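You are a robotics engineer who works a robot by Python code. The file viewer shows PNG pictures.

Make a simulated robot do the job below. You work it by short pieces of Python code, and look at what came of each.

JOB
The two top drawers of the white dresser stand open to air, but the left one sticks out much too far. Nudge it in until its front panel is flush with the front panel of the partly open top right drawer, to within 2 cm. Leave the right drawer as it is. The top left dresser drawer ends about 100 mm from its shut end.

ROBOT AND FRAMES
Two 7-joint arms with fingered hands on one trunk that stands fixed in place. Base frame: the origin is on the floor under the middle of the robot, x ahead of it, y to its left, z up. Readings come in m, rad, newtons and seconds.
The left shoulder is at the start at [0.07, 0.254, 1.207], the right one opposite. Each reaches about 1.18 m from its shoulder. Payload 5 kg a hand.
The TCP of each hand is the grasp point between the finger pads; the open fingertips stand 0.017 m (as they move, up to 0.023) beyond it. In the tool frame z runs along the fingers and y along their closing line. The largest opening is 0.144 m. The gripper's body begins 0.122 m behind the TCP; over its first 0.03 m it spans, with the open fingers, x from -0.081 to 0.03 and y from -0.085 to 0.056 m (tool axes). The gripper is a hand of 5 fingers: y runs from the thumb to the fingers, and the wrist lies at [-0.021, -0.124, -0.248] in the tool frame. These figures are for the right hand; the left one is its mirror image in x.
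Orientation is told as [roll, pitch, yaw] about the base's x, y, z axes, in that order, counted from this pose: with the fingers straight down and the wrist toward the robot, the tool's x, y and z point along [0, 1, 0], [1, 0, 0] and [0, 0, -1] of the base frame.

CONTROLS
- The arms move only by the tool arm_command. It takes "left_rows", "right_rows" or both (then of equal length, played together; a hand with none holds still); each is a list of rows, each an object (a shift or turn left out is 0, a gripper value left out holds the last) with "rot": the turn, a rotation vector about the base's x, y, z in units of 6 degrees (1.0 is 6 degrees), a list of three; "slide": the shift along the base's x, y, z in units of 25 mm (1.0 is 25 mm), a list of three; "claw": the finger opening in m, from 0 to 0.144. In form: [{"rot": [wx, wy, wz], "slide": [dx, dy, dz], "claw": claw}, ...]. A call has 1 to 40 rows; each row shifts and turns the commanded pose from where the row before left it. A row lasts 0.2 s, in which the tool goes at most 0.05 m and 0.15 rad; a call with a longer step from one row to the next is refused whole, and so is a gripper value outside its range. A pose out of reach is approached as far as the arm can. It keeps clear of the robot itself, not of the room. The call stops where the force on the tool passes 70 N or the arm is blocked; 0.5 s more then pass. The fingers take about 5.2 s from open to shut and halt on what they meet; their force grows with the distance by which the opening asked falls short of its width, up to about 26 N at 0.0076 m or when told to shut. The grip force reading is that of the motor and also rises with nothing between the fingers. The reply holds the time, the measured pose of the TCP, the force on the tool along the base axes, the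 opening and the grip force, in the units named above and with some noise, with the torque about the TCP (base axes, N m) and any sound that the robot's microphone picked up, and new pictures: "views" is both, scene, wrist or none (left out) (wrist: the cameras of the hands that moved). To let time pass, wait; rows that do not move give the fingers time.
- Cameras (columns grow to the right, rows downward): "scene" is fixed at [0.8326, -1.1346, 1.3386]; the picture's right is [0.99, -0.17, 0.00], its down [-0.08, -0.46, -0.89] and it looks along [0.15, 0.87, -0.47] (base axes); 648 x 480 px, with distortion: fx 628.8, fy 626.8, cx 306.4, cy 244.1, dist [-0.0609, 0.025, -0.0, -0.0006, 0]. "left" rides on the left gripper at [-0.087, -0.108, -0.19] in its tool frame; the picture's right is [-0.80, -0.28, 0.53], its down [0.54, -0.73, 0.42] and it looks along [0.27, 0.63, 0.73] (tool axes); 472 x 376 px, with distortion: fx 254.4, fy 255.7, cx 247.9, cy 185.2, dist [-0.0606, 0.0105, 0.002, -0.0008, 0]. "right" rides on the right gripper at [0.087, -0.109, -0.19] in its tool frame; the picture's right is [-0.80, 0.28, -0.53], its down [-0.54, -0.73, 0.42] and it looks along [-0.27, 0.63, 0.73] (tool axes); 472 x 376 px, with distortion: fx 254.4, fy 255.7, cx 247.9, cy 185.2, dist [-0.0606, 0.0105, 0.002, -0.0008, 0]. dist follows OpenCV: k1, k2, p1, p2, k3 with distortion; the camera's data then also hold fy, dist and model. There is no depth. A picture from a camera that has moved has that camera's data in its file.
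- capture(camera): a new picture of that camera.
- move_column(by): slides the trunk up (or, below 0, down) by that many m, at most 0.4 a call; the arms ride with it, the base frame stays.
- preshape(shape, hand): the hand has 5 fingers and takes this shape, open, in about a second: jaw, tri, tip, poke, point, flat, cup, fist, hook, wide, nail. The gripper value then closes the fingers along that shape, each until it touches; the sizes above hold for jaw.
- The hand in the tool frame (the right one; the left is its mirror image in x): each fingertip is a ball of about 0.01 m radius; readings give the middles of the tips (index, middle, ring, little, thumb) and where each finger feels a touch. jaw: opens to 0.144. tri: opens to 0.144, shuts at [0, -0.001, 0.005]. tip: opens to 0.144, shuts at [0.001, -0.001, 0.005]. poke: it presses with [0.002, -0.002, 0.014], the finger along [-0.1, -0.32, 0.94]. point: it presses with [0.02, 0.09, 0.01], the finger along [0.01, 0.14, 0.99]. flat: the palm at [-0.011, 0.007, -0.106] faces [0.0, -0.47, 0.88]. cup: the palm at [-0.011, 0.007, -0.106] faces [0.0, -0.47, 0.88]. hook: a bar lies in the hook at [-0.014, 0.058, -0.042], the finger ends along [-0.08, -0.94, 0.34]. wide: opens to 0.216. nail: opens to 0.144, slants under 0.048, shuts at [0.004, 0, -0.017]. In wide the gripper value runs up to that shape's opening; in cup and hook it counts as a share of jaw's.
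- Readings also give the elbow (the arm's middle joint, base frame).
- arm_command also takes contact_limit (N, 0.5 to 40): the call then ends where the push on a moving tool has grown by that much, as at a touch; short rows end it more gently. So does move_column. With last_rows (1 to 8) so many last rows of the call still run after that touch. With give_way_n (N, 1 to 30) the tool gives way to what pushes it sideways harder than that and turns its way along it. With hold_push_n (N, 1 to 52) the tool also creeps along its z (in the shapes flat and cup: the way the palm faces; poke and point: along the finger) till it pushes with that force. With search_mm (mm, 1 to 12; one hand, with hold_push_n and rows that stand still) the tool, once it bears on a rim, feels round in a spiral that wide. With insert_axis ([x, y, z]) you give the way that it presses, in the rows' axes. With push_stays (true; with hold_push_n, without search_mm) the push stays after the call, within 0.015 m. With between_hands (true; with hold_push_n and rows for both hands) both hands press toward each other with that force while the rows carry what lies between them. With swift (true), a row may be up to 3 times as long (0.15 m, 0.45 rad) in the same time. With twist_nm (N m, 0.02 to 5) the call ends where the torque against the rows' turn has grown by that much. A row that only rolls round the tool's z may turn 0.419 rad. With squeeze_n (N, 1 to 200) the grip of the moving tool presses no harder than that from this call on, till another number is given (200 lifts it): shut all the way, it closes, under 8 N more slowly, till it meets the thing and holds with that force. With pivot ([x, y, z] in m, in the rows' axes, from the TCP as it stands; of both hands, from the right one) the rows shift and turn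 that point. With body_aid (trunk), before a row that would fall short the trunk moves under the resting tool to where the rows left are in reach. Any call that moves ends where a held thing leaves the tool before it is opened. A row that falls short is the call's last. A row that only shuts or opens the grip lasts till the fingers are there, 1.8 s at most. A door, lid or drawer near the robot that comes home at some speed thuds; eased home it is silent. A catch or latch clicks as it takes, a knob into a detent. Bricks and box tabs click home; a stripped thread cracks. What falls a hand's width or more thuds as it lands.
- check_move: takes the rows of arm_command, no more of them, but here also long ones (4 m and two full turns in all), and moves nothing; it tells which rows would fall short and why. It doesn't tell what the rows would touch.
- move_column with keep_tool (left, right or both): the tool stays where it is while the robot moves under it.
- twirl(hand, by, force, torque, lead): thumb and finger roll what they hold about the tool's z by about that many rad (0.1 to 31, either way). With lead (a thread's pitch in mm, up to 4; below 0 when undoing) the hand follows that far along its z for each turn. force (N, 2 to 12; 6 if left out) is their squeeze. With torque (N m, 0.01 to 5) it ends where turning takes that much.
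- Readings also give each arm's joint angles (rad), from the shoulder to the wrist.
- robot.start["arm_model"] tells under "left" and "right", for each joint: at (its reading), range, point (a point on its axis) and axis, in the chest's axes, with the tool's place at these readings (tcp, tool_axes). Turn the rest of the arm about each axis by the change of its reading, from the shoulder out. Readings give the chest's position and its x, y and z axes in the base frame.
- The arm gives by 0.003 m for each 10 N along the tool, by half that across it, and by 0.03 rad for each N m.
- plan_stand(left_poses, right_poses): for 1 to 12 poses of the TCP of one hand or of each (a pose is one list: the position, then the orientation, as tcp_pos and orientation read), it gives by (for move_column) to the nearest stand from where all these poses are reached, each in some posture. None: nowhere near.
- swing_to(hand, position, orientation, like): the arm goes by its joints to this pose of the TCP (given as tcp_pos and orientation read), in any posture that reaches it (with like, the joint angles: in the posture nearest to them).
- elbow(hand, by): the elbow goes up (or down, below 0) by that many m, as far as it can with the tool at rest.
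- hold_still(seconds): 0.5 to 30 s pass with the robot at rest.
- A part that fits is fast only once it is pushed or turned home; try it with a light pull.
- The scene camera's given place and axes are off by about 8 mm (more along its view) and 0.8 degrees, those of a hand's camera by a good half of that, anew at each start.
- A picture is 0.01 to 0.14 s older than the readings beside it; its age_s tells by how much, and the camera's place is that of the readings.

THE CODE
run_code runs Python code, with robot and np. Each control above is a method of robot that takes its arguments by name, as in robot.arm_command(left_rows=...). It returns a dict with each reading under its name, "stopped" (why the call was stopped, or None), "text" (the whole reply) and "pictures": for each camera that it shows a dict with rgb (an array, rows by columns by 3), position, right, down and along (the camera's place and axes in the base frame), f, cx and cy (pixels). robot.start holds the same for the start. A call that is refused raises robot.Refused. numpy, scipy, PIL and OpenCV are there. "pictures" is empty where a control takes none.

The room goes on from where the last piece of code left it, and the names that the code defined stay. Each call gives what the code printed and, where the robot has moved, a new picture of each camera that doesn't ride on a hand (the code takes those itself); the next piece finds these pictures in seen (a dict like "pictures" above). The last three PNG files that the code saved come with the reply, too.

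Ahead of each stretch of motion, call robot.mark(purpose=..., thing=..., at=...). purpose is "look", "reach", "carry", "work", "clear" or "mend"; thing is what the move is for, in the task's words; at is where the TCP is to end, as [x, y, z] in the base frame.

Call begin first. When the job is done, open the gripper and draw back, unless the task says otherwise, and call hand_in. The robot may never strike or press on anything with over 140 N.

Request:
begin()

```text
The code runs in /workdir/runs/start0.
clock: 0.0
left_tcp_pos: [0.8105, 0.1941, 0.9861]
left_orientation: [0.002, 0.001, 0.0]
left_wrist_force: [0.2, -0.1, -0.4]
left_torque: [-0.01, -0.01, -0.01]
left_width: 0.1436
left_gripper_force: 0.1
left_shape: jaw
left_fingertips: [[-0.0093, 0.0814, 0.005], [0.0158, 0.0821, 0.0063], [0.0391, 0.0828, -0.0009], [0.061, 0.0802, -0.0259], [-0.001, -0.0826, 0.0034]]
left_joint angles: [0.824, 0.281, -0.339, 1.812, 0.335, -1.871, 0.405]
left_elbow: [0.4241, 0.3747, 0.9228]
right_tcp_pos: [0.6933, -0.4636, 0.9778]
right_orientation: [0.0, 0.0, 0.0]
right_wrist_force: [-0.1, 0.0, -0.5]
right_torque: [-0.03, 0.03, 0.0]
right_width: 0.1438
right_gripper_force: 0.1
right_shape: jaw
right_fingertips: [[0.0087, 0.081, 0.005], [-0.0164, 0.0822, 0.0061], [-0.0388, 0.0833, -0.0001], [-0.0611, 0.0792, -0.0264], [-0.0013, -0.0828, 0.004]]
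right_joint angles: [0.859, 1.299, -0.695, 2.009, -2.032, 1.276, -2.513]
right_elbow: [0.1988, -0.6972, 1.1283]
trunk travel left (down, up): [-0.305, 0.635]
chest position: [0.0067, -0.0012, 1.2064]
chest axes: [[1.0, 0.0, -0.0054], [0.0, 1.0, 0.0016], [0.0054, -0.0016, 1.0]]
at 0 s; pictures: scene
```

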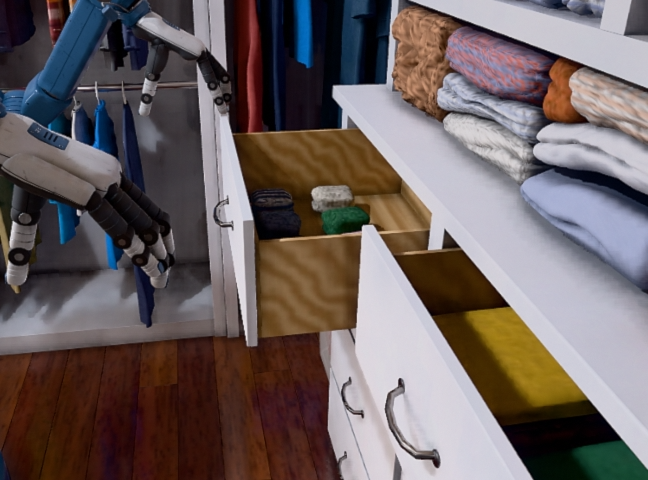

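```python
from PIL import Image
import cv2, json
print(robot.start.keys())
pics={}
for c in ['scene','left','right']:
    r=robot.capture(camera=c)
    p=r['pictures'][c]; pics[c]=p
    print(c,{k:v for k,v in p.items() if k!='rgb'})
    im=Image.fromarray(p['rgb']); im=im.resize((im.width*2,im.height*2),Image.LANCZOS); im.save(c+'0.png')
print(robot.start['arm_model'])
```

```text
dict_keys(['stopped', 'text', 'clock', 'left_tcp_pos', 'left_orientation', 'left_wrist_force', 'left_torque', 'left_width', 'left_gripper_force', 'left_shape', 'left_fingertips', 'left_joint angles', 'left_elbow', 'right_tcp_pos', 'right_orientation', 'right_wrist_force', 'right_torque', 'right_width', 'right_gripper_force', 'right_shape', 'right_fingertips', 'right_joint angles', 'right_elbow', 'trunk travel left (down, up)', 'chest position', 'chest axes', 'pictures', 'arm_model'])
scene {'position': array([ 0.8326, -1.1346,  1.3386]), 'right': array([ 0.9855, -0.1694,  0.    ]), 'down': array([-0.0788, -0.4583, -0.8853]), 'along': array([ 0.15  ,  0.8725, -0.465 ]), 'f': 628.8, 'cx': 306.4, 'cy': 244.1, 'fy': 626.8, 'dist': array([-0.0609,  0.025 , -0.    , -0.0006,  0.    ]), 'model': 'radial', 'age_s': 0.03}
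left {'position': array([0.7021, 0.1057, 1.1776]), 'right': array([-0.2838, -0.7962, -0.5343]), 'down': array([-0.7268,  0.5421, -0.4217]), 'along': array([ 0.6254,  0.2686, -0.7325]), 'f': 254.4, 'cx': 247.9, 'cy': 185.2, 'fy': 255.7, 'dist': array([-0.0606,  0.0105,  0.002 , -0.0008,  0.    ]), 'model': 'radial', 'age_s': 0.037}
right {'position': array([ 0.5846, -0.3777,  1.1677]), 'right': array([ 0.2854, -0.7959,  0.5339]), 'down': array([-0.7251, -0.5436, -0.4228]), 'along': array([ 0.6267, -0.2664, -0.7323]), 'f': 254.4, 'cx': 247.9, 'cy': 185.2, 'fy': 255.7, 'dist': array([-0.0606,  0.0105,  0.002 , -0.0008,  0.    ]), 'model': 'radial', 'age_s': 0.051}
{'left': {'at': [0.82397, 0.28013, -0.33807, 1.81078, 0.33563, -1.87099, 0.40457], 'range': [[-1.15192, 2.96706], [-0.40143, 2.56563], [-2.56563, 2.56563], [0.03491, 2.51327], [-2.86234, 2.86234], [-2.00713, 2.00713], [-3.00197, 3.00197]], 'point': [[0.0635, 0.1737, 0.0005], [0.0635, 0.2557, 0.0004], [0.163, 0.2944, -0.0908], [0.42, 0.3734, -0.2813], [0.5214, 0.3285, -0.1916], [0.673, 0.2186, 0.0347], [0.7065, 0.2185, -0.0089]], 'axis': [[0.0, -1.0, 0.0016], [0.6753, 0.0012, 0.7375], [-0.7088, -0.2755, 0.6494], [-0.0316, -0.9073, -0.4193], [-0.516, 0.3741, -0.7705], [-0.3119, -0.9199, -0.2378], [-0.6094, 0.0016, 0.7928]], 'slides': [False, False, False, False, False, False, False], 'tcp': [0.7997, 0.1967, -0.2122], 'tool_axes': [[-0.0002, 1.0, -0.0022], [1.0, 0.0002, 0.0096], [0.0096, -0.0022, -1.0]]}, 'right': {'at': [0.85923, 1.2994, -0.69551, 2.00818, -2.03226, 1.27531, -2.51258], 'range': [[-1.15192, 2.96706], [-0.40143, 2.56563], [-2.56563, 2.56563], [0.03491, 2.51327], [-2.86234, 2.86234], [-2.00713, 2.00713], [-3.00197, 3.00197]], 'point': [[0.0635, -0.1697, 0.0011], [0.0635, -0.2517, 0.0012], [0.0921, -0.387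, -0.023], [0.193, -0.6967, -0.0731], [0.3231, -0.6468, -0.0428], [0.5553, -0.4811, 0.0274], [0.5888, -0.4812, -0.0162]], 'axis': [[0.0, -1.0, 0.0016], [-0.6489, -0.0012, -0.7608], [0.204, -0.9637, -0.1724], [-0.1469, -0.2043, 0.9678], [0.7904, 0.564, 0.239], [-0.4671, 0.8074, -0.3605], [0.6093, -0.0015, -0.7929]], 'slides': [False, False, False, False, False, False, False], 'tcp': [0.682, -0.4604, -0.2196], 'tool_axes': [[-0.0007, 1.0, -0.0025], [1.0, 0.0008, 0.0095], [0.0095, -0.0025, -1.0]]}}
at 0 s; pictures: scene0.png, left0.png, right0.png
```

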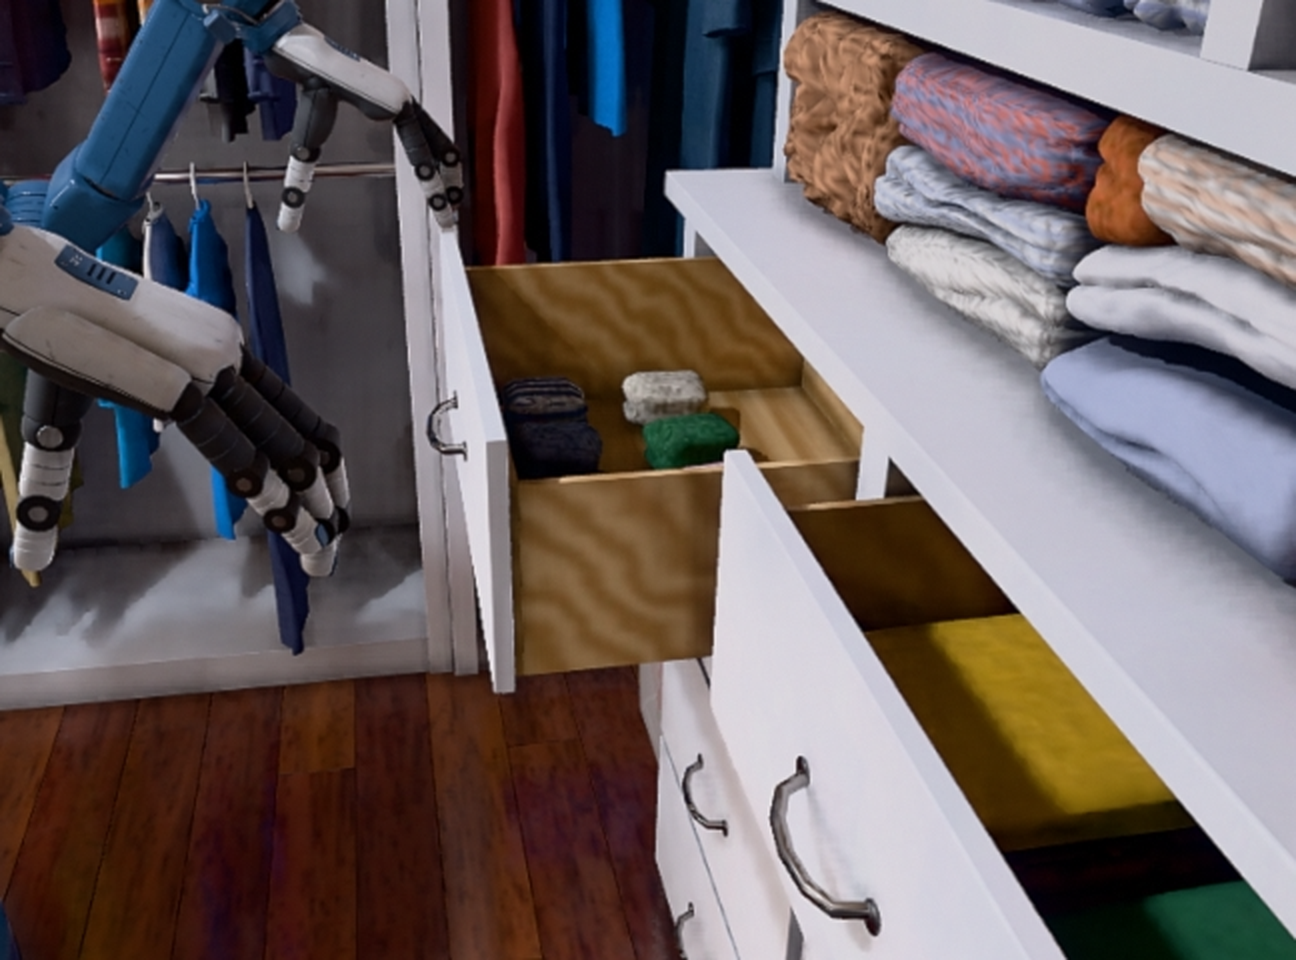

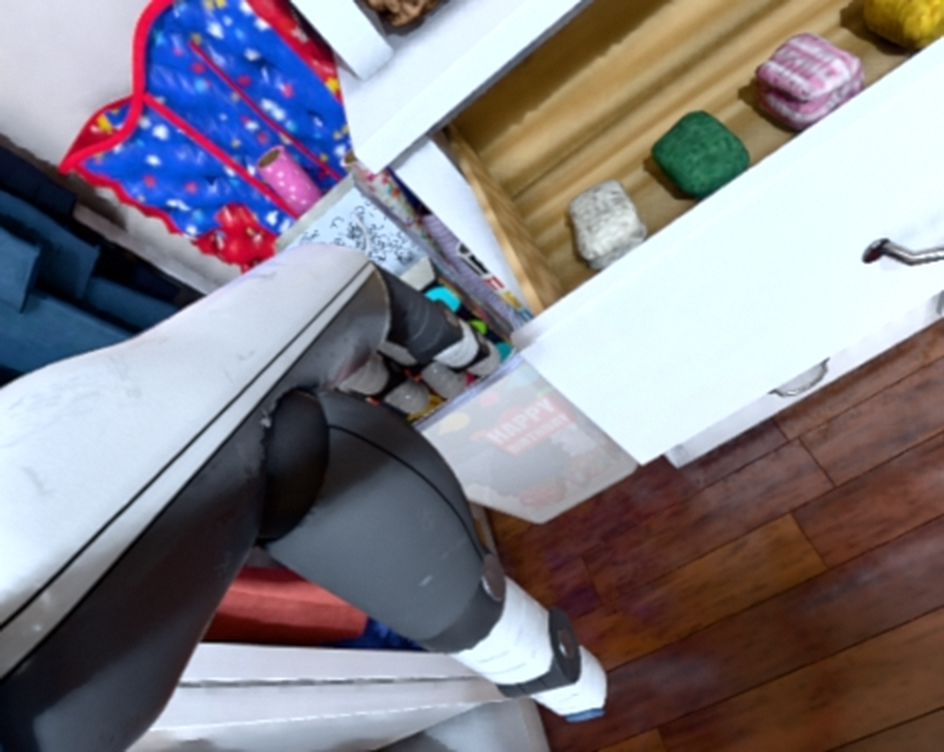

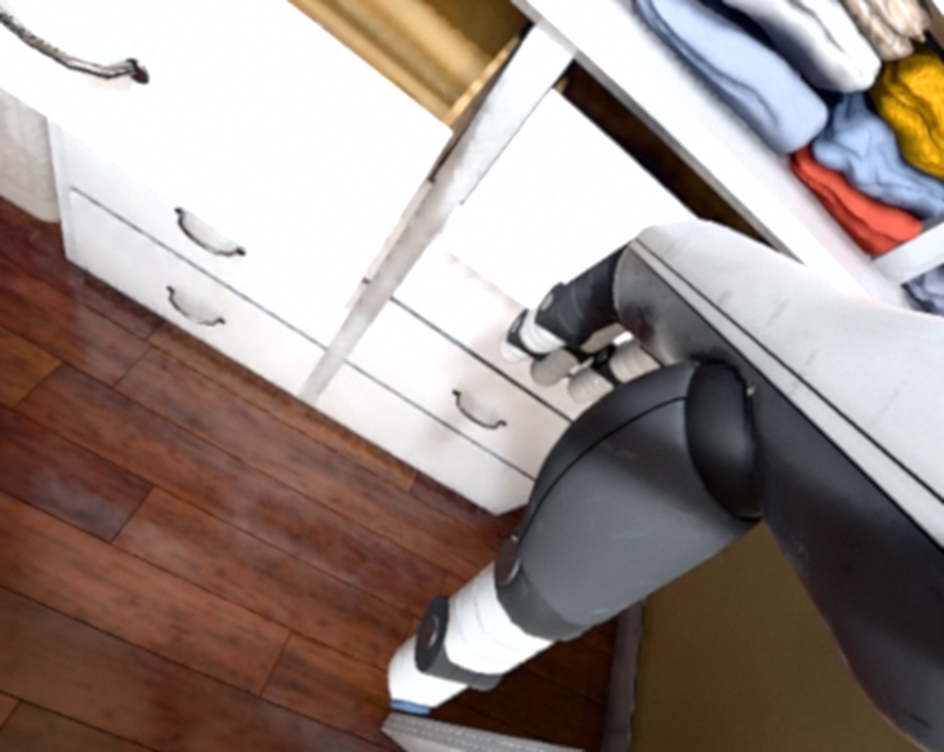

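```python
def crop(p,x0,y0,x1,y1,s,name,gamma=1.0,step=10):
    a=p['rgb'][y0:y1,x0:x1].astype(float)/255
    a=(a**gamma*255).astype(np.uint8)
    a=cv2.resize(a,None,fx=s,fy=s,interpolation=cv2.INTER_CUBIC)
    a=np.ascontiguousarray(a)
    for x in range((x0+step-1)//step*step,x1,step):
        X=int((x-x0+0.5)*s); cv2.line(a,(X,0),(X,8),(255,0,0),1); cv2.putText(a,str(x),(X-12,20),cv2.FONT_HERSHEY_SIMPLEX,0.35,(255,0,0),1)
        for y in range((y0+step-1)//step*step,y1,step):
            Y=int((y-y0+0.5)*s); cv2.circle(a,(X,Y),1,(255,0,0),-1)
    for y in range((y0+step-1)//step*step,y1,step):
        Y=int((y-y0+0.5)*s); cv2.line(a,(0,Y),(8,Y),(255,0,0),1); cv2.putText(a,str(y),(10,Y+4),cv2.FONT_HERSHEY_SIMPLEX,0.35,(255,0,0),1)
    Image.fromarray(a).save(name)
crop(pics['scene'],200,180,400,360,6,'a.png')
crop(pics['right'],150,0,310,210,5,'b.png',gamma=4)
crop(pics['left'],240,80,472,260,5,'c.png',gamma=3)
```

```text
at 0 s; pictures: a.png, b.png, c.png
```

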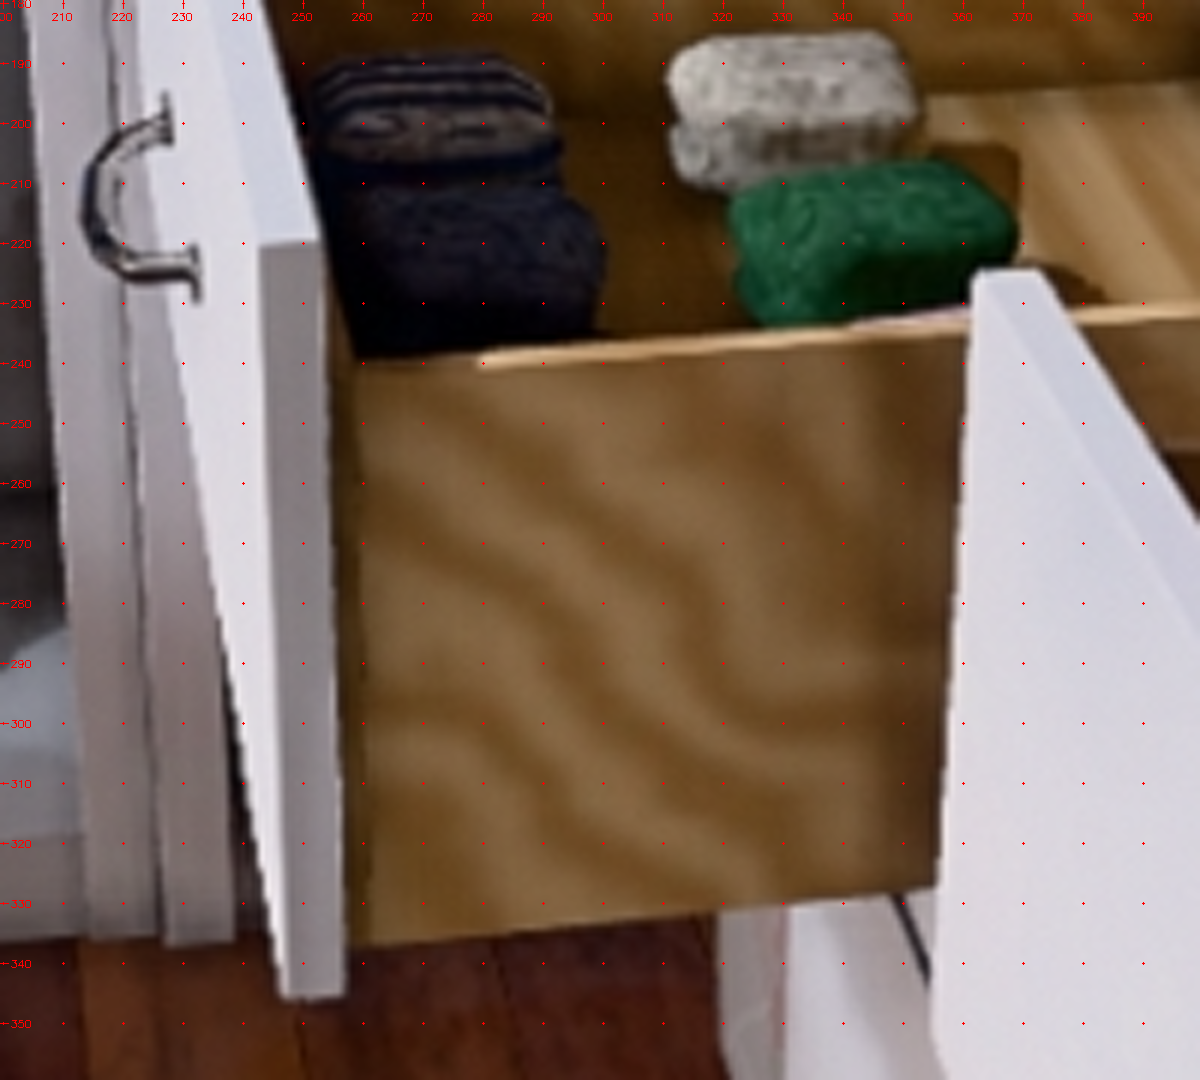

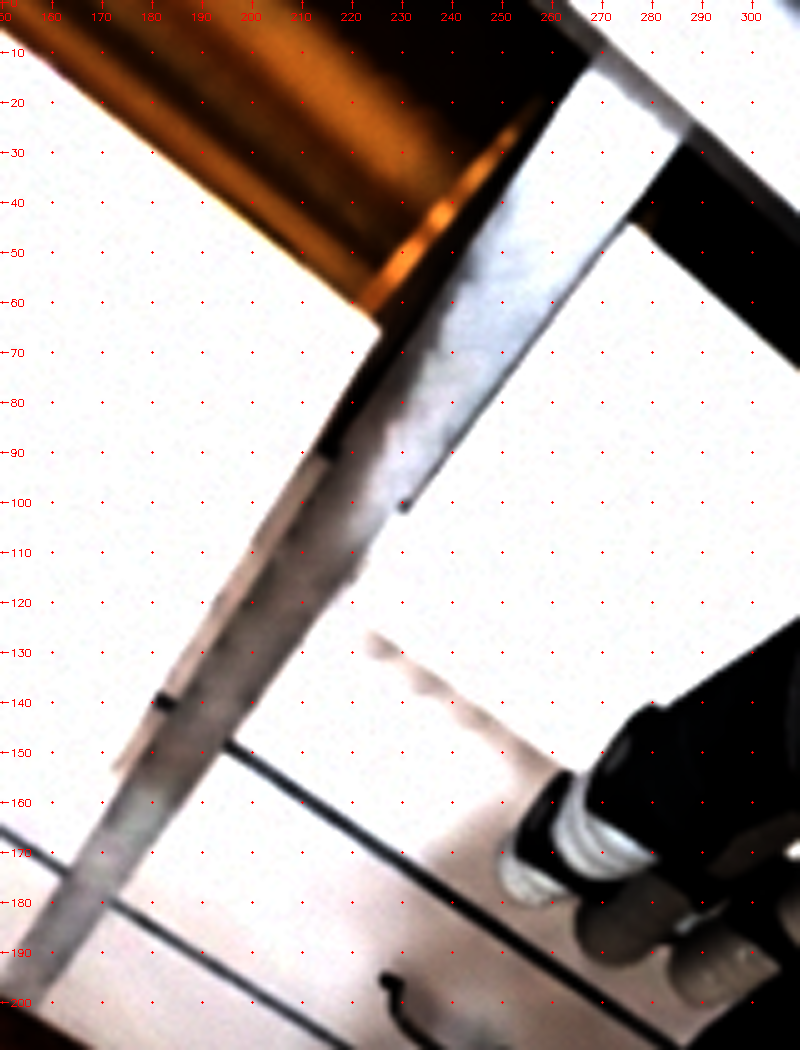

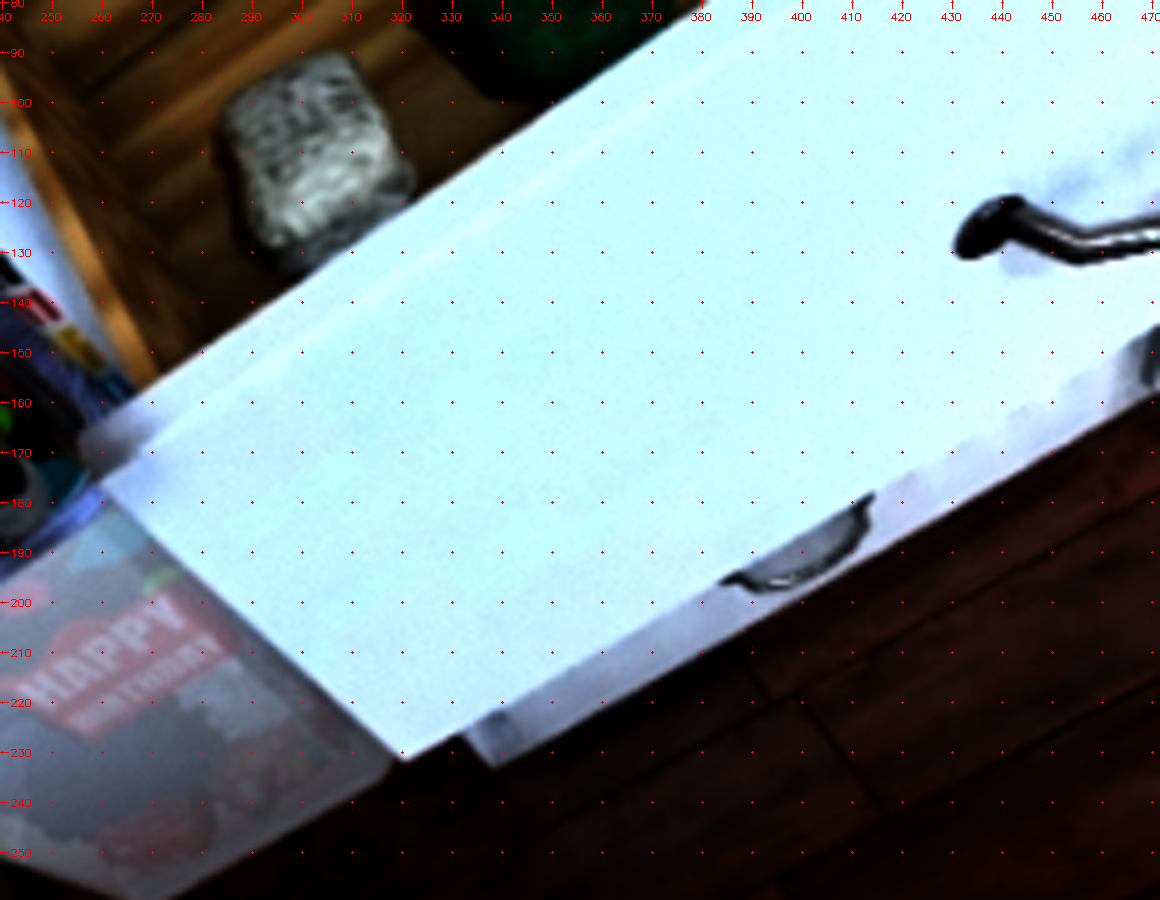

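```python
def ray(p,u,v):
    K=np.array([[p['f'],0,p['cx']],[0,p['fy'],p['cy']],[0,0,1]])
    n=cv2.undistortPoints(np.array([[[u,v]]],float),K,np.array(p['dist']))[0,0]
    d=n[0]*np.array(p['right'])+n[1]*np.array(p['down'])+np.array(p['along'])
    return np.array(p['position']),d/np.linalg.norm(d)
def proj(p,X):
    R=np.array([p['right'],p['down'],p['along']]); Xc=(np.atleast_2d(X)-p['position'])@R.T
    K=np.array([[p['f'],0,p['cx']],[0,p['fy'],p['cy']],[0,0,1]])
    return cv2.projectPoints(Xc,np.zeros(3),np.zeros(3),K,np.array(p['dist']))[0][:,0]
def tri(*obs):
    A=np.zeros((3,3));b=np.zeros(3);rs=[]
    for p,u,v in obs:
        o,d=ray(p,u,v);M=np.eye(3)-np.outer(d,d);A+=M;b+=M@o;rs.append((o,M))
    X=np.linalg.solve(A,b)
    return X.round(4),[round(float(np.linalg.norm(M@(X-o))),4) for o,M in rs]
def onp(p,u,v,ax,val):
    o,d=ray(p,u,v);return (o+d*(val-o[ax])/d[ax]).round(4)
S,L,Rr=pics['scene'],pics['left'],pics['right']
print('Lpanel top right back',tri((S,252.7,219.5),(Rr,226,65)))
print('Rpanel top left back',tri((S,372.5,224.3),(Rr,276,44)))
print('L handle right',tri((S,232,225),(Rr,69,36)))
print('L handle left',tri((S,227.5,199.5),(L,437,125)))
print('Lpanel bottom right',tri((S,246.5,346),(Rr,172,153)))
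crop(S,190,80,390,180,6,'a.png')
crop(S,310,300,480,480,6,'b.png')
crop(S,320,70,520,270,5,'c.png')
```

```text
Lpanel top right back (array([ 0.8938, -0.3587,  0.9744]), [0.0048, 0.0048])
Rpanel top left back (array([ 1.0501, -0.4008,  0.9744]), [0.0046, 0.0046])
L handle right (array([ 0.8735, -0.1579,  0.8712]), [0.0048, 0.0048])
L handle left (array([ 0.8735, -0.0383,  0.8648]), [0.0037, 0.0037])
Lpanel bottom right (array([ 0.8789, -0.361 ,  0.7661]), [0.0076, 0.0076])
at 0 s; pictures: a.png, b.png, c.png
```

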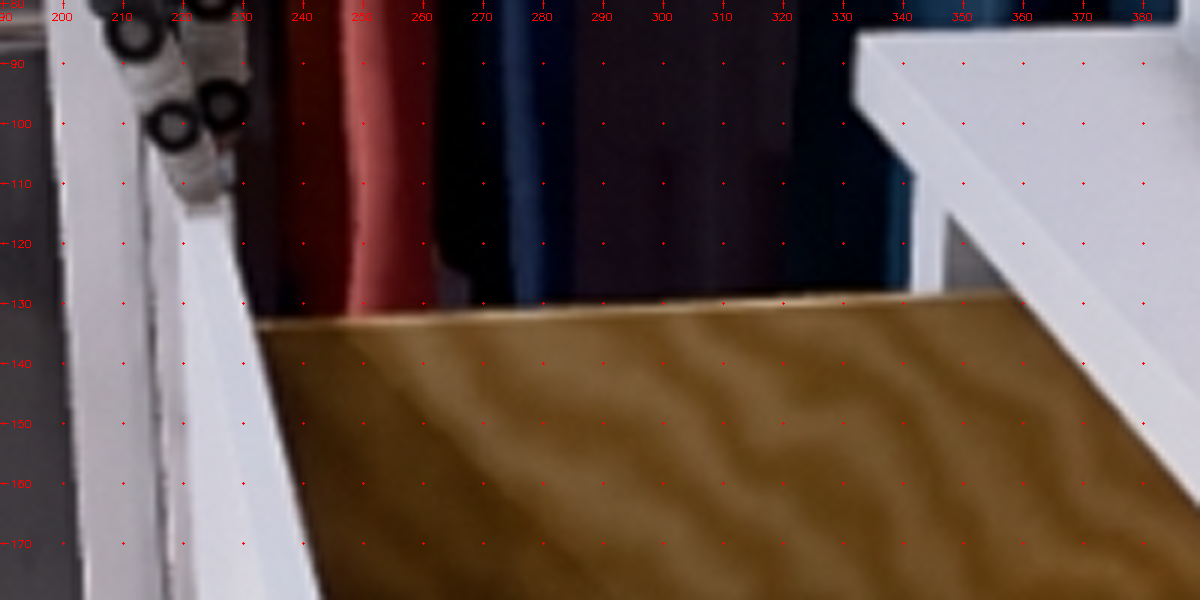

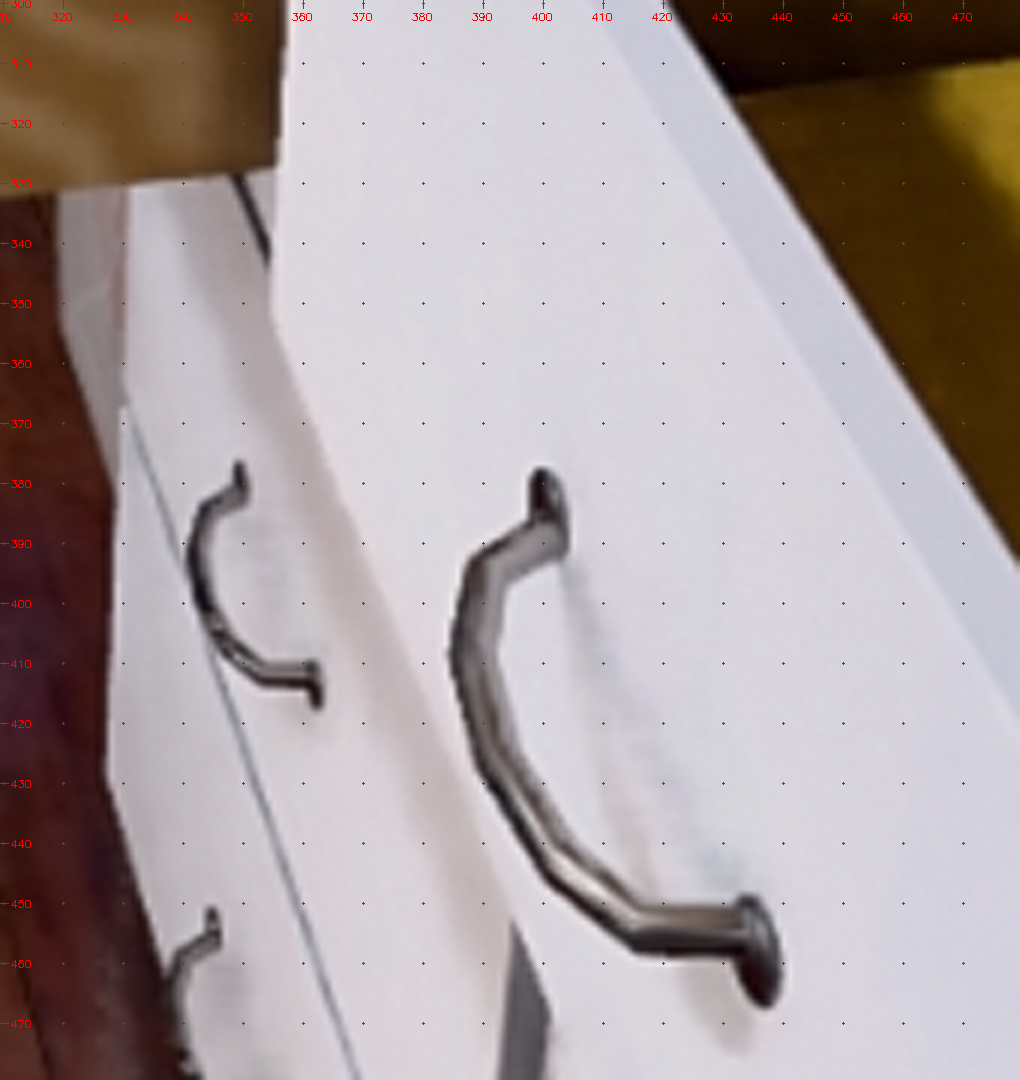

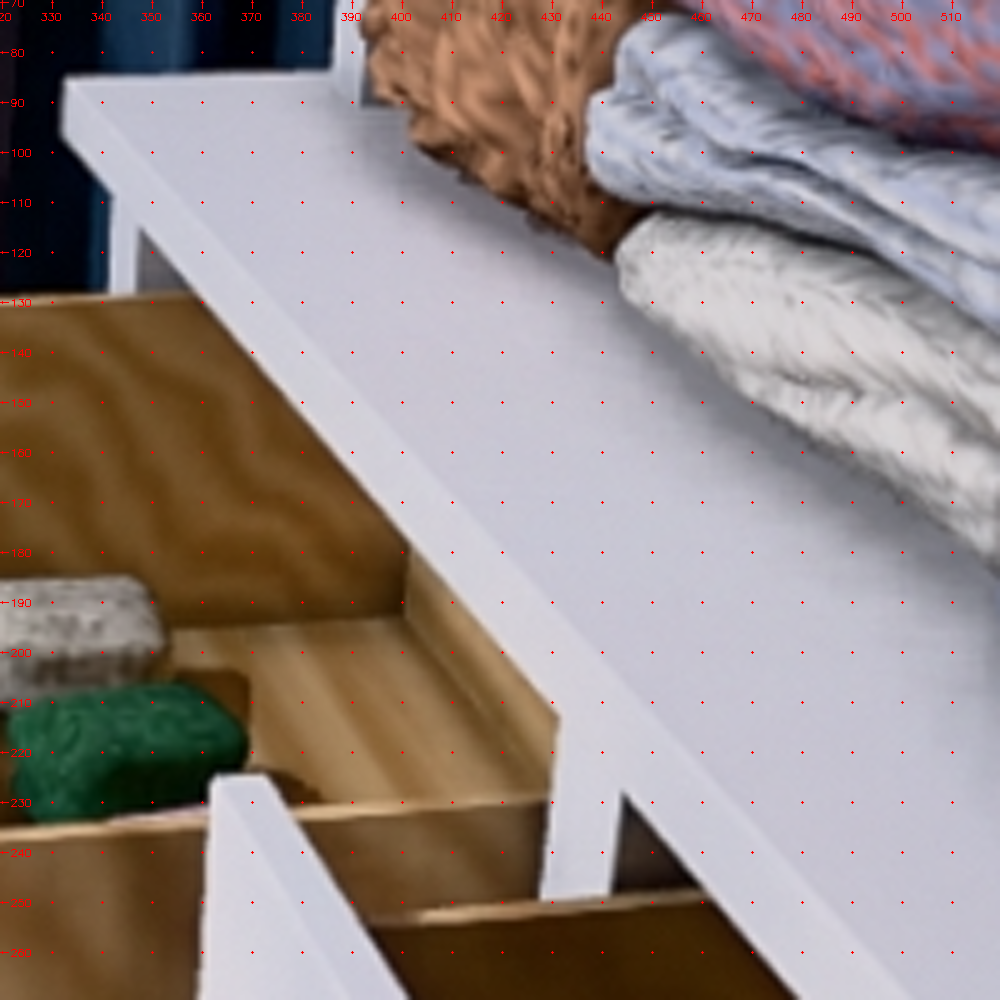

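```python
print('L top left front',tri((S,219.5,115.5),(L,260,176)))
print('dresser top corner',tri((S,332.5,85),(L,179,76)), tri((S,332,96),(L,188,87)))
z=0.974
for n,(p,u,v) in dict(LfR=(S,242.7,220.2),LbR=(S,252.7,219.5),LfL=(S,219.5,115.5),RfL=(S,362,224.7),RbL=(S,372.5,224.3),Rb2=(S,421,300),Rb3=(S,479,393),Rf3=(S,479,419),
   lL1=(L,280,149.5),lL2=(L,380,80),lL0=(L,260,176),rL1=(Rr,160,13),rL2=(Rr,226,65),rR1=(Rr,276,44),rR2=(Rr,309,73.5)).items():
    print(n,onp(p,u,v,2,z))
for u,v in [(280,240),(428,229),(233,133.5),(358,128)]: print('side',onp(S,u,v,2,0.94))
print('low handle',tri((S,350,380),(Rr,90,106)),tri((S,362,413),(Rr,120,126.5)))
```

```text
L top left front (array([0.8743, 0.163 , 0.9711]), [0.004, 0.004])
dresser top corner (array([1.1217, 0.2094, 1.0116]), [0.0005, 0.0005]) (array([1.1218, 0.2119, 0.987 ]), [0.001, 0.001])
LfR [ 0.8775 -0.3676  0.974 ]
LbR [ 0.891  -0.3677  0.974 ]
LfL [0.8708 0.1425 0.974 ]
RfL [ 1.0323 -0.4083  0.974 ]
RbL [ 1.0463 -0.4095  0.974 ]
Rb2 [ 1.0491 -0.5982  0.974 ]
Rb3 [ 1.0501 -0.7491  0.974 ]
Rf3 [ 1.0372 -0.7791  0.974 ]
lL1 [0.892  0.1309 0.974 ]
lL2 [0.8918 0.0117 0.974 ]
lL0 [0.877  0.1636 0.974 ]
rL1 [ 0.9031 -0.2546  0.974 ]
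rL2 [ 0.9031 -0.3566  0.974 ]
rR1 [ 1.0626 -0.3998  0.974 ]
rR2 [ 1.0619 -0.4803  0.974 ]
side [ 0.9273 -0.3685  0.94  ]
side [ 1.1408 -0.3702  0.94  ]
side [0.8955 0.1235 0.94  ]
side [1.1585 0.1167 0.94  ]
low handle (array([ 1.1255, -0.0452,  0.4052]), [0.008, 0.008]) (array([ 1.1253, -0.1553,  0.404 ]), [0.0066, 0.0066])
at 0 s; pictures: none, as the robot has not moved
```

```python
from scipy.spatial.transform import Rotation as Rot
def rows_to(dp,rv,n):
    s=(1-np.cos(np.linspace(0,np.pi,n+1)))/2; ds=np.diff(s)
    return [{'slide':list(map(float,np.array(dp)*d/0.025)),'rot':list(map(float,np.array(rv)*d/6))} for d in ds]
p0=np.array(robot.start['right_tcp_pos']); pre=np.array([0.838,-0.215,0.91])
rows=rows_to(pre-p0,[0,-80,0],16)
r=robot.check_move(right_rows=rows+[{'slide':[1,0,0]}]*8); print(r['text'] if isinstance(r,dict) else r)
print(robot.plan_stand(right_poses=[list(pre)+[0,-1.396,0],[1.03,-0.215,0.91,0,-1.396,0]]))
crop(L,220,140,290,210,12,'a.png')
```

```text
right hand would fall short: row 8, 9, 10, 11, 12, 13, 14, 15, 18, 21 (row 8: joint 5, 7 at its end (1 is at the shoulder); short by 0.015 m and 0.07 rad; another posture of the arm reaches the last pose; with body_aid the robot looks for a place from which the rows are in reach)
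right fingertips at the last pose, as now bent (base frame): [[1.055, -0.205, 0.99], [1.056, -0.23, 0.991], [1.051, -0.253, 0.993], [1.025, -0.275, 0.995], [1.025, -0.214, 0.829]]
{'stopped': None, 'text': 'by: -0.2', 'by': -0.2, 'pictures': {}}
at 0 s; pictures: scene, a.png
```

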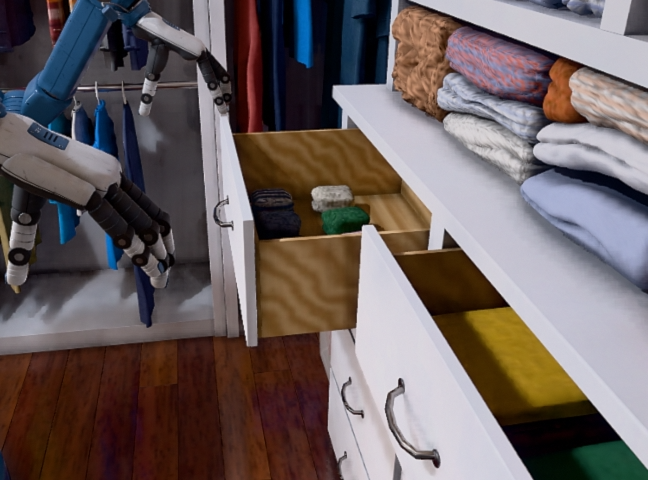

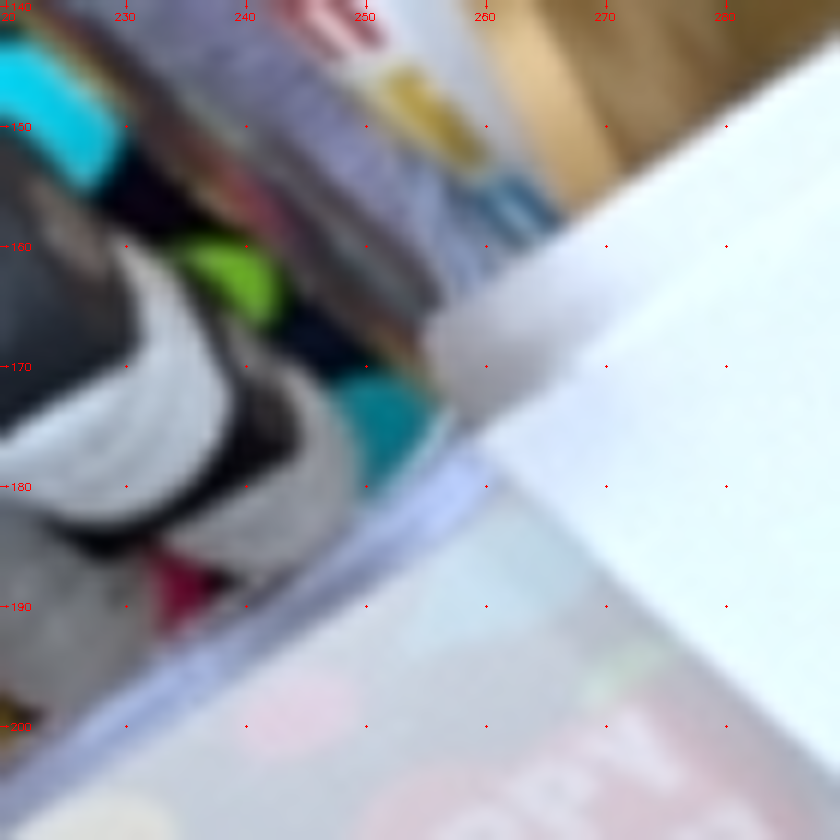

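```python
pl=np.array(robot.start['left_tcp_pos'])
for pit in [-30,-40,-50,-60,-70]:
    rows=rows_to(pre-p0,[0,pit,0],16)
    r=robot.check_move(right_rows=rows+[{'slide':[1,0,0]}]*8); print('R',pit,r['text'].split('\n')[0])
for pit in [-40,-50,-60,-70,-80]:
    rows=rows_to([-0.08,0,0],[0,0,0],4)+rows_to(np.array([0.838,0.03,0.91])-pl+[0.08,0,0],[0,pit,0],16)
    r=robot.check_move(left_rows=rows+[{'slide':[1,0,0]}]*8); print('L',pit,r['text'].split('\n')[0])
print(r)
```

```text
R -30 right hand would fall short: row 13, 14, 15 (row 13: joint 5 at its end (1 is at the shoulder); short by 0.015 m and 0.035 rad; another posture of the arm reaches the last pose; with body_aid the robot looks for a place from which the rows are in reach)
R -40 right hand would fall short: row 11, 12, 13, 14, 15 (row 11: joint 5 at its end (1 is at the shoulder); short by 0.025 m and 0.07 rad; another posture of the arm reaches the last pose; with body_aid the robot looks for a place from which the rows are in reach)
R -50 right hand would fall short: row 9, 10, 11, 12, 13, 14, 15 (row 9: joint 5 at its end (1 is at the shoulder); short by 0.004 m and 0.017 rad; another posture of the arm reaches the last pose; with body_aid the robot looks for a place from which the rows are in reach)
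R -60 right hand would fall short: row 9, 10, 11, 12, 13, 14, 15 (row 9: joint 5 at its end (1 is at the shoulder); short by 0.025 m and 0.087 rad; another posture of the arm reaches the last pose; with body_aid the robot looks for a place from which the rows are in reach)
R -70 right hand would fall short: row 9, 10, 11, 12, 13, 14, 15, 17, 19 (row 9: joint 5 at its end (1 is at the shoulder); short by 0.03 m and 0.122 rad; another posture of the arm reaches the last pose; with body_aid the robot looks for a place from which the rows are in reach)
L -40 every row is in reach
L -50 every row is in reach
L -60 every row is in reach
L -70 every row is in reach
L -80 every row is in reach
{'stopped': None, 'text': 'every row is in reach\nleft fingertips at the last pose, as now bent (base frame): [[1.056, 0.021, 0.99], [1.057, 0.046, 0.991], [1.051, 0.069, 0.993], [1.025, 0.091, 0.994], [1.025, 0.03, 0.829]]', 'every row is in reach': '', 'left fingertips at the last pose, as now bent (base frame)': [[1.056, 0.021, 0.99], [1.057, 0.046, 0.991], [1.051, 0.069, 0.993], [1.025, 0.091, 0.994], [1.025, 0.03, 0.829]], 'pictures': {}}
at 0 s; pictures: scene
```

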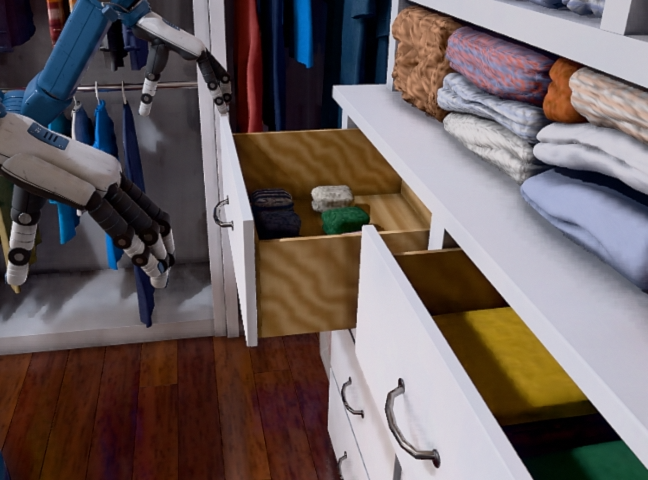

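```python
pre=np.array([0.835,0.025,0.90])
rows=rows_to(pre-pl,[0,-75,0],15)
r=robot.check_move(left_rows=rows+[{'slide':[1,0,0]}]*8); print(r['text'])
if r['text'].startswith('every row'):
    robot.mark(purpose='reach',thing='top left dresser drawer',at=list(map(float,pre)))
    r=robot.preshape(shape='poke',hand='left'); print(r['text'])
    if not r['stopped']:
        r=robot.arm_command(left_rows=rows,views='both'); print(r['text'])
        Image.fromarray(r['pictures']['left']['rgb']).resize((944,752),Image.LANCZOS).save('a.png')
```

```text
every row is in reach
left fingertips at the last pose, as now bent (base frame): [[1.06, 0.017, 0.978], [1.061, 0.042, 0.979], [1.055, 0.065, 0.981], [1.029, 0.087, 0.985], [1.015, 0.026, 0.82]]
clock: 1.6
left_tcp_pos: [0.8104, 0.1944, 0.9865]
left_orientation: [0.004, 0.001, 0.0]
left_wrist_force: [0.4, 0.0, 0.9]
left_torque: [0.0, -0.04, -0.04]
left_width: 0.0
left_gripper_force: 0.0
left_shape: poke
left_fingertips: [[-0.0024, 0.0059, 0.0063], [0.0133, -0.0049, -0.0593], [0.0367, -0.0098, -0.0747], [0.054, -0.0133, -0.0802], [-0.0175, -0.0012, -0.0508]]
left_joint angles: [0.826, 0.281, -0.339, 1.81, 0.335, -1.873, 0.405]
left_elbow: [0.4241, 0.3747, 0.9228]
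right_tcp_pos: [0.6921, -0.4637, 0.9788]
right_orientation: [0.002, 0.0, 0.0]
right_wrist_force: [-0.6, 1.0, -0.5]
right_torque: [0.03, -0.01, -0.02]
right_width: 0.1438
right_gripper_force: 0.1
right_shape: jaw
right_fingertips: [[0.0087, 0.081, 0.005], [-0.0164, 0.0822, 0.0061], [-0.0388, 0.0833, -0.0001], [-0.0611, 0.0792, -0.0264], [-0.0013, -0.0828, 0.004]]
right_joint angles: [0.86, 1.299, -0.695, 2.007, -2.03, 1.278, -2.513]
right_elbow: [0.2015, -0.6969, 1.1311]
trunk travel left (down, up): [-0.305, 0.635]
chest position: [0.0065, -0.0012, 1.2064]
chest axes: [[1.0, 0.0, -0.0052], [0.0, 1.0, 0.0016], [0.0052, -0.0016, 1.0]]
clock: 5.2
left_tcp_pos: [0.8338, 0.0256, 0.9]
left_orientation: [0.008, -1.312, -0.004]
left_wrist_force: [-0.5, -0.3, -0.7]
left_torque: [0.02, -0.04, 0.0]
left_width: 0.0
left_gripper_force: 0.1
left_shape: poke
left_fingertips: [[-0.004, 0.0011, 0.0047], [0.0128, -0.0046, -0.0661], [0.0366, -0.01, -0.0779], [0.0533, -0.0121, -0.0885], [-0.0092, -0.0043, -0.059]]
left_joint angles: [0.318, 0.218, -0.719, 1.721, -1.51, -0.737, 1.642]
left_elbow: [0.2403, 0.3315, 0.7772]
right_tcp_pos: [0.6917, -0.4636, 0.9783]
right_orientation: [0.002, 0.0, 0.0]
right_wrist_force: [0.2, 0.7, -0.1]
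right_torque: [-0.03, -0.04, -0.02]
right_width: 0.1438
right_gripper_force: 0.0
right_shape: jaw
right_fingertips: [[0.0087, 0.081, 0.005], [-0.0164, 0.0822, 0.0061], [-0.0388, 0.0833, -0.0001], [-0.0611, 0.0792, -0.0264], [-0.0013, -0.0828, 0.004]]
right_joint angles: [0.86, 1.295, -0.696, 2.007, -2.033, 1.279, -2.513]
right_elbow: [0.2015, -0.6969, 1.1311]
left joints allow a turn about the tool's z of: [5.585, -0.873]
trunk travel left (down, up): [-0.305, 0.635]
chest position: [0.0051, -0.0022, 1.2064]
chest axes: [[1.0, 0.0, -0.0045], [0.0, 1.0, 0.0022], [0.0045, -0.0022, 1.0]]
at 5 s; pictures: scene, a.png
```

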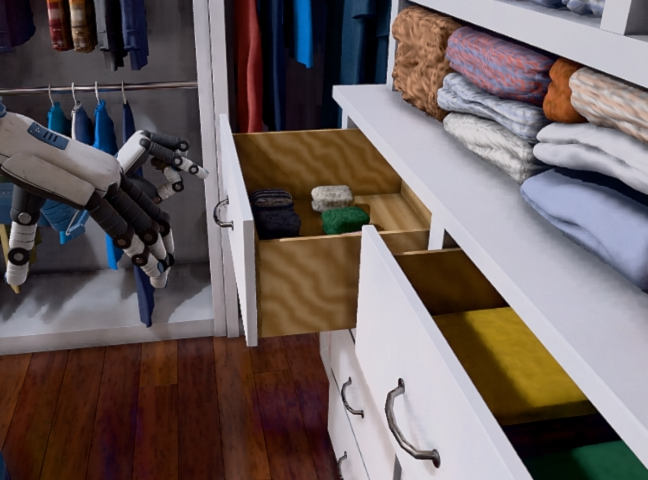

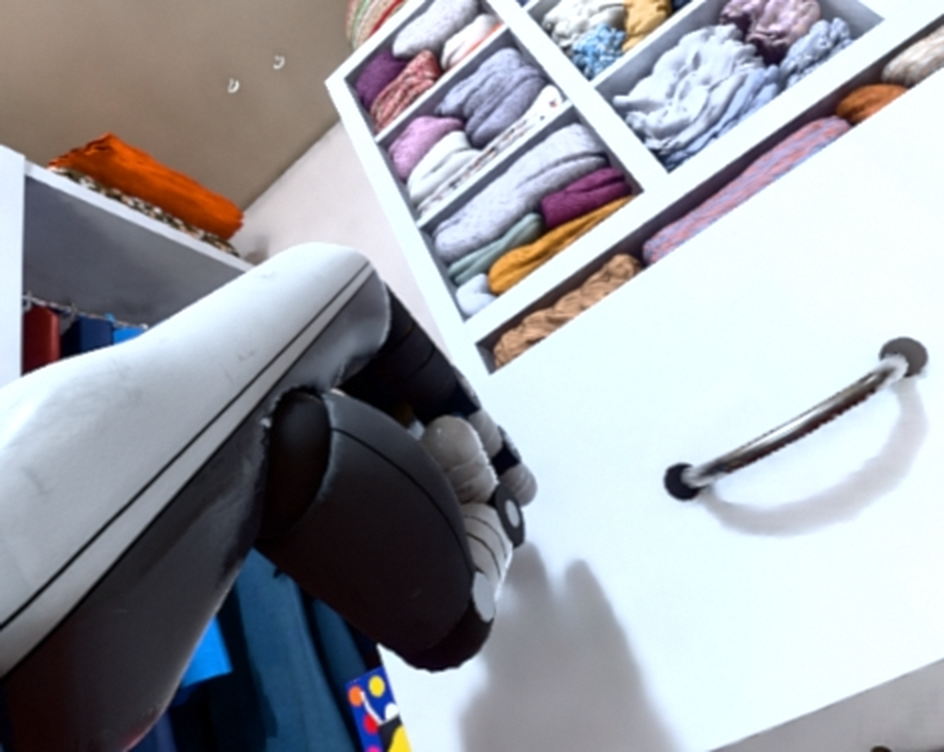

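```python
robot.mark(purpose='work',thing='top left dresser drawer',at=[1.02,0.025,0.90])
rows=[{'slide':[0.2,0,0]}]*33
r=robot.arm_command(left_rows=rows,contact_limit=30,views='both'); print(r['stopped']); print(r['text'])
S1=r['pictures']['scene']; R1=robot.capture(camera='right')['pictures']['right']
crop(S1,260,180,420,360,6,'a.png')
crop(R1,180,0,330,150,6,'b.png',gamma=4)
```

```text
None
clock: 13.2
left_tcp_pos: [0.9986, 0.0262, 0.9017]
left_orientation: [0.012, -1.309, -0.007]
left_wrist_force: [0.0, 0.0, 0.2]
left_torque: [0.02, 0.01, 0.02]
left_width: 0.0
left_gripper_force: 0.1
left_shape: poke
left_fingertips: [[-0.0041, -0.0009, 0.0041], [0.0128, -0.0046, -0.0661], [0.0366, -0.01, -0.0779], [0.0533, -0.0121, -0.0885], [-0.0088, -0.0057, -0.0586]]
left_joint angles: [0.618, 0.127, -0.728, 1.246, -1.609, -0.681, 1.936]
left_elbow: [0.3623, 0.2896, 0.8412]
right_tcp_pos: [0.6918, -0.4635, 0.9783]
right_orientation: [0.002, 0.0, 0.0]
right_wrist_force: [0.2, -0.6, 0.2]
right_torque: [0.01, 0.02, -0.01]
right_width: 0.1438
right_gripper_force: 0.1
right_shape: jaw
right_fingertips: [[0.0087, 0.081, 0.005], [-0.0164, 0.0822, 0.0061], [-0.0388, 0.0833, -0.0001], [-0.0611, 0.0792, -0.0264], [-0.0013, -0.0828, 0.004]]
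right_joint angles: [0.86, 1.297, -0.696, 2.009, -2.032, 1.278, -2.512]
right_elbow: [0.2015, -0.6969, 1.1311]
left joints allow a turn about the tool's z of: [2.269, -1.047]
trunk travel left (down, up): [-0.305, 0.635]
chest position: [0.0074, -0.0017, 1.2065]
chest axes: [[1.0, 0.0, -0.0053], [0.0, 1.0, 0.0023], [0.0053, -0.0023, 1.0]]
at 13 s; pictures: scene, a.png, b.png
```

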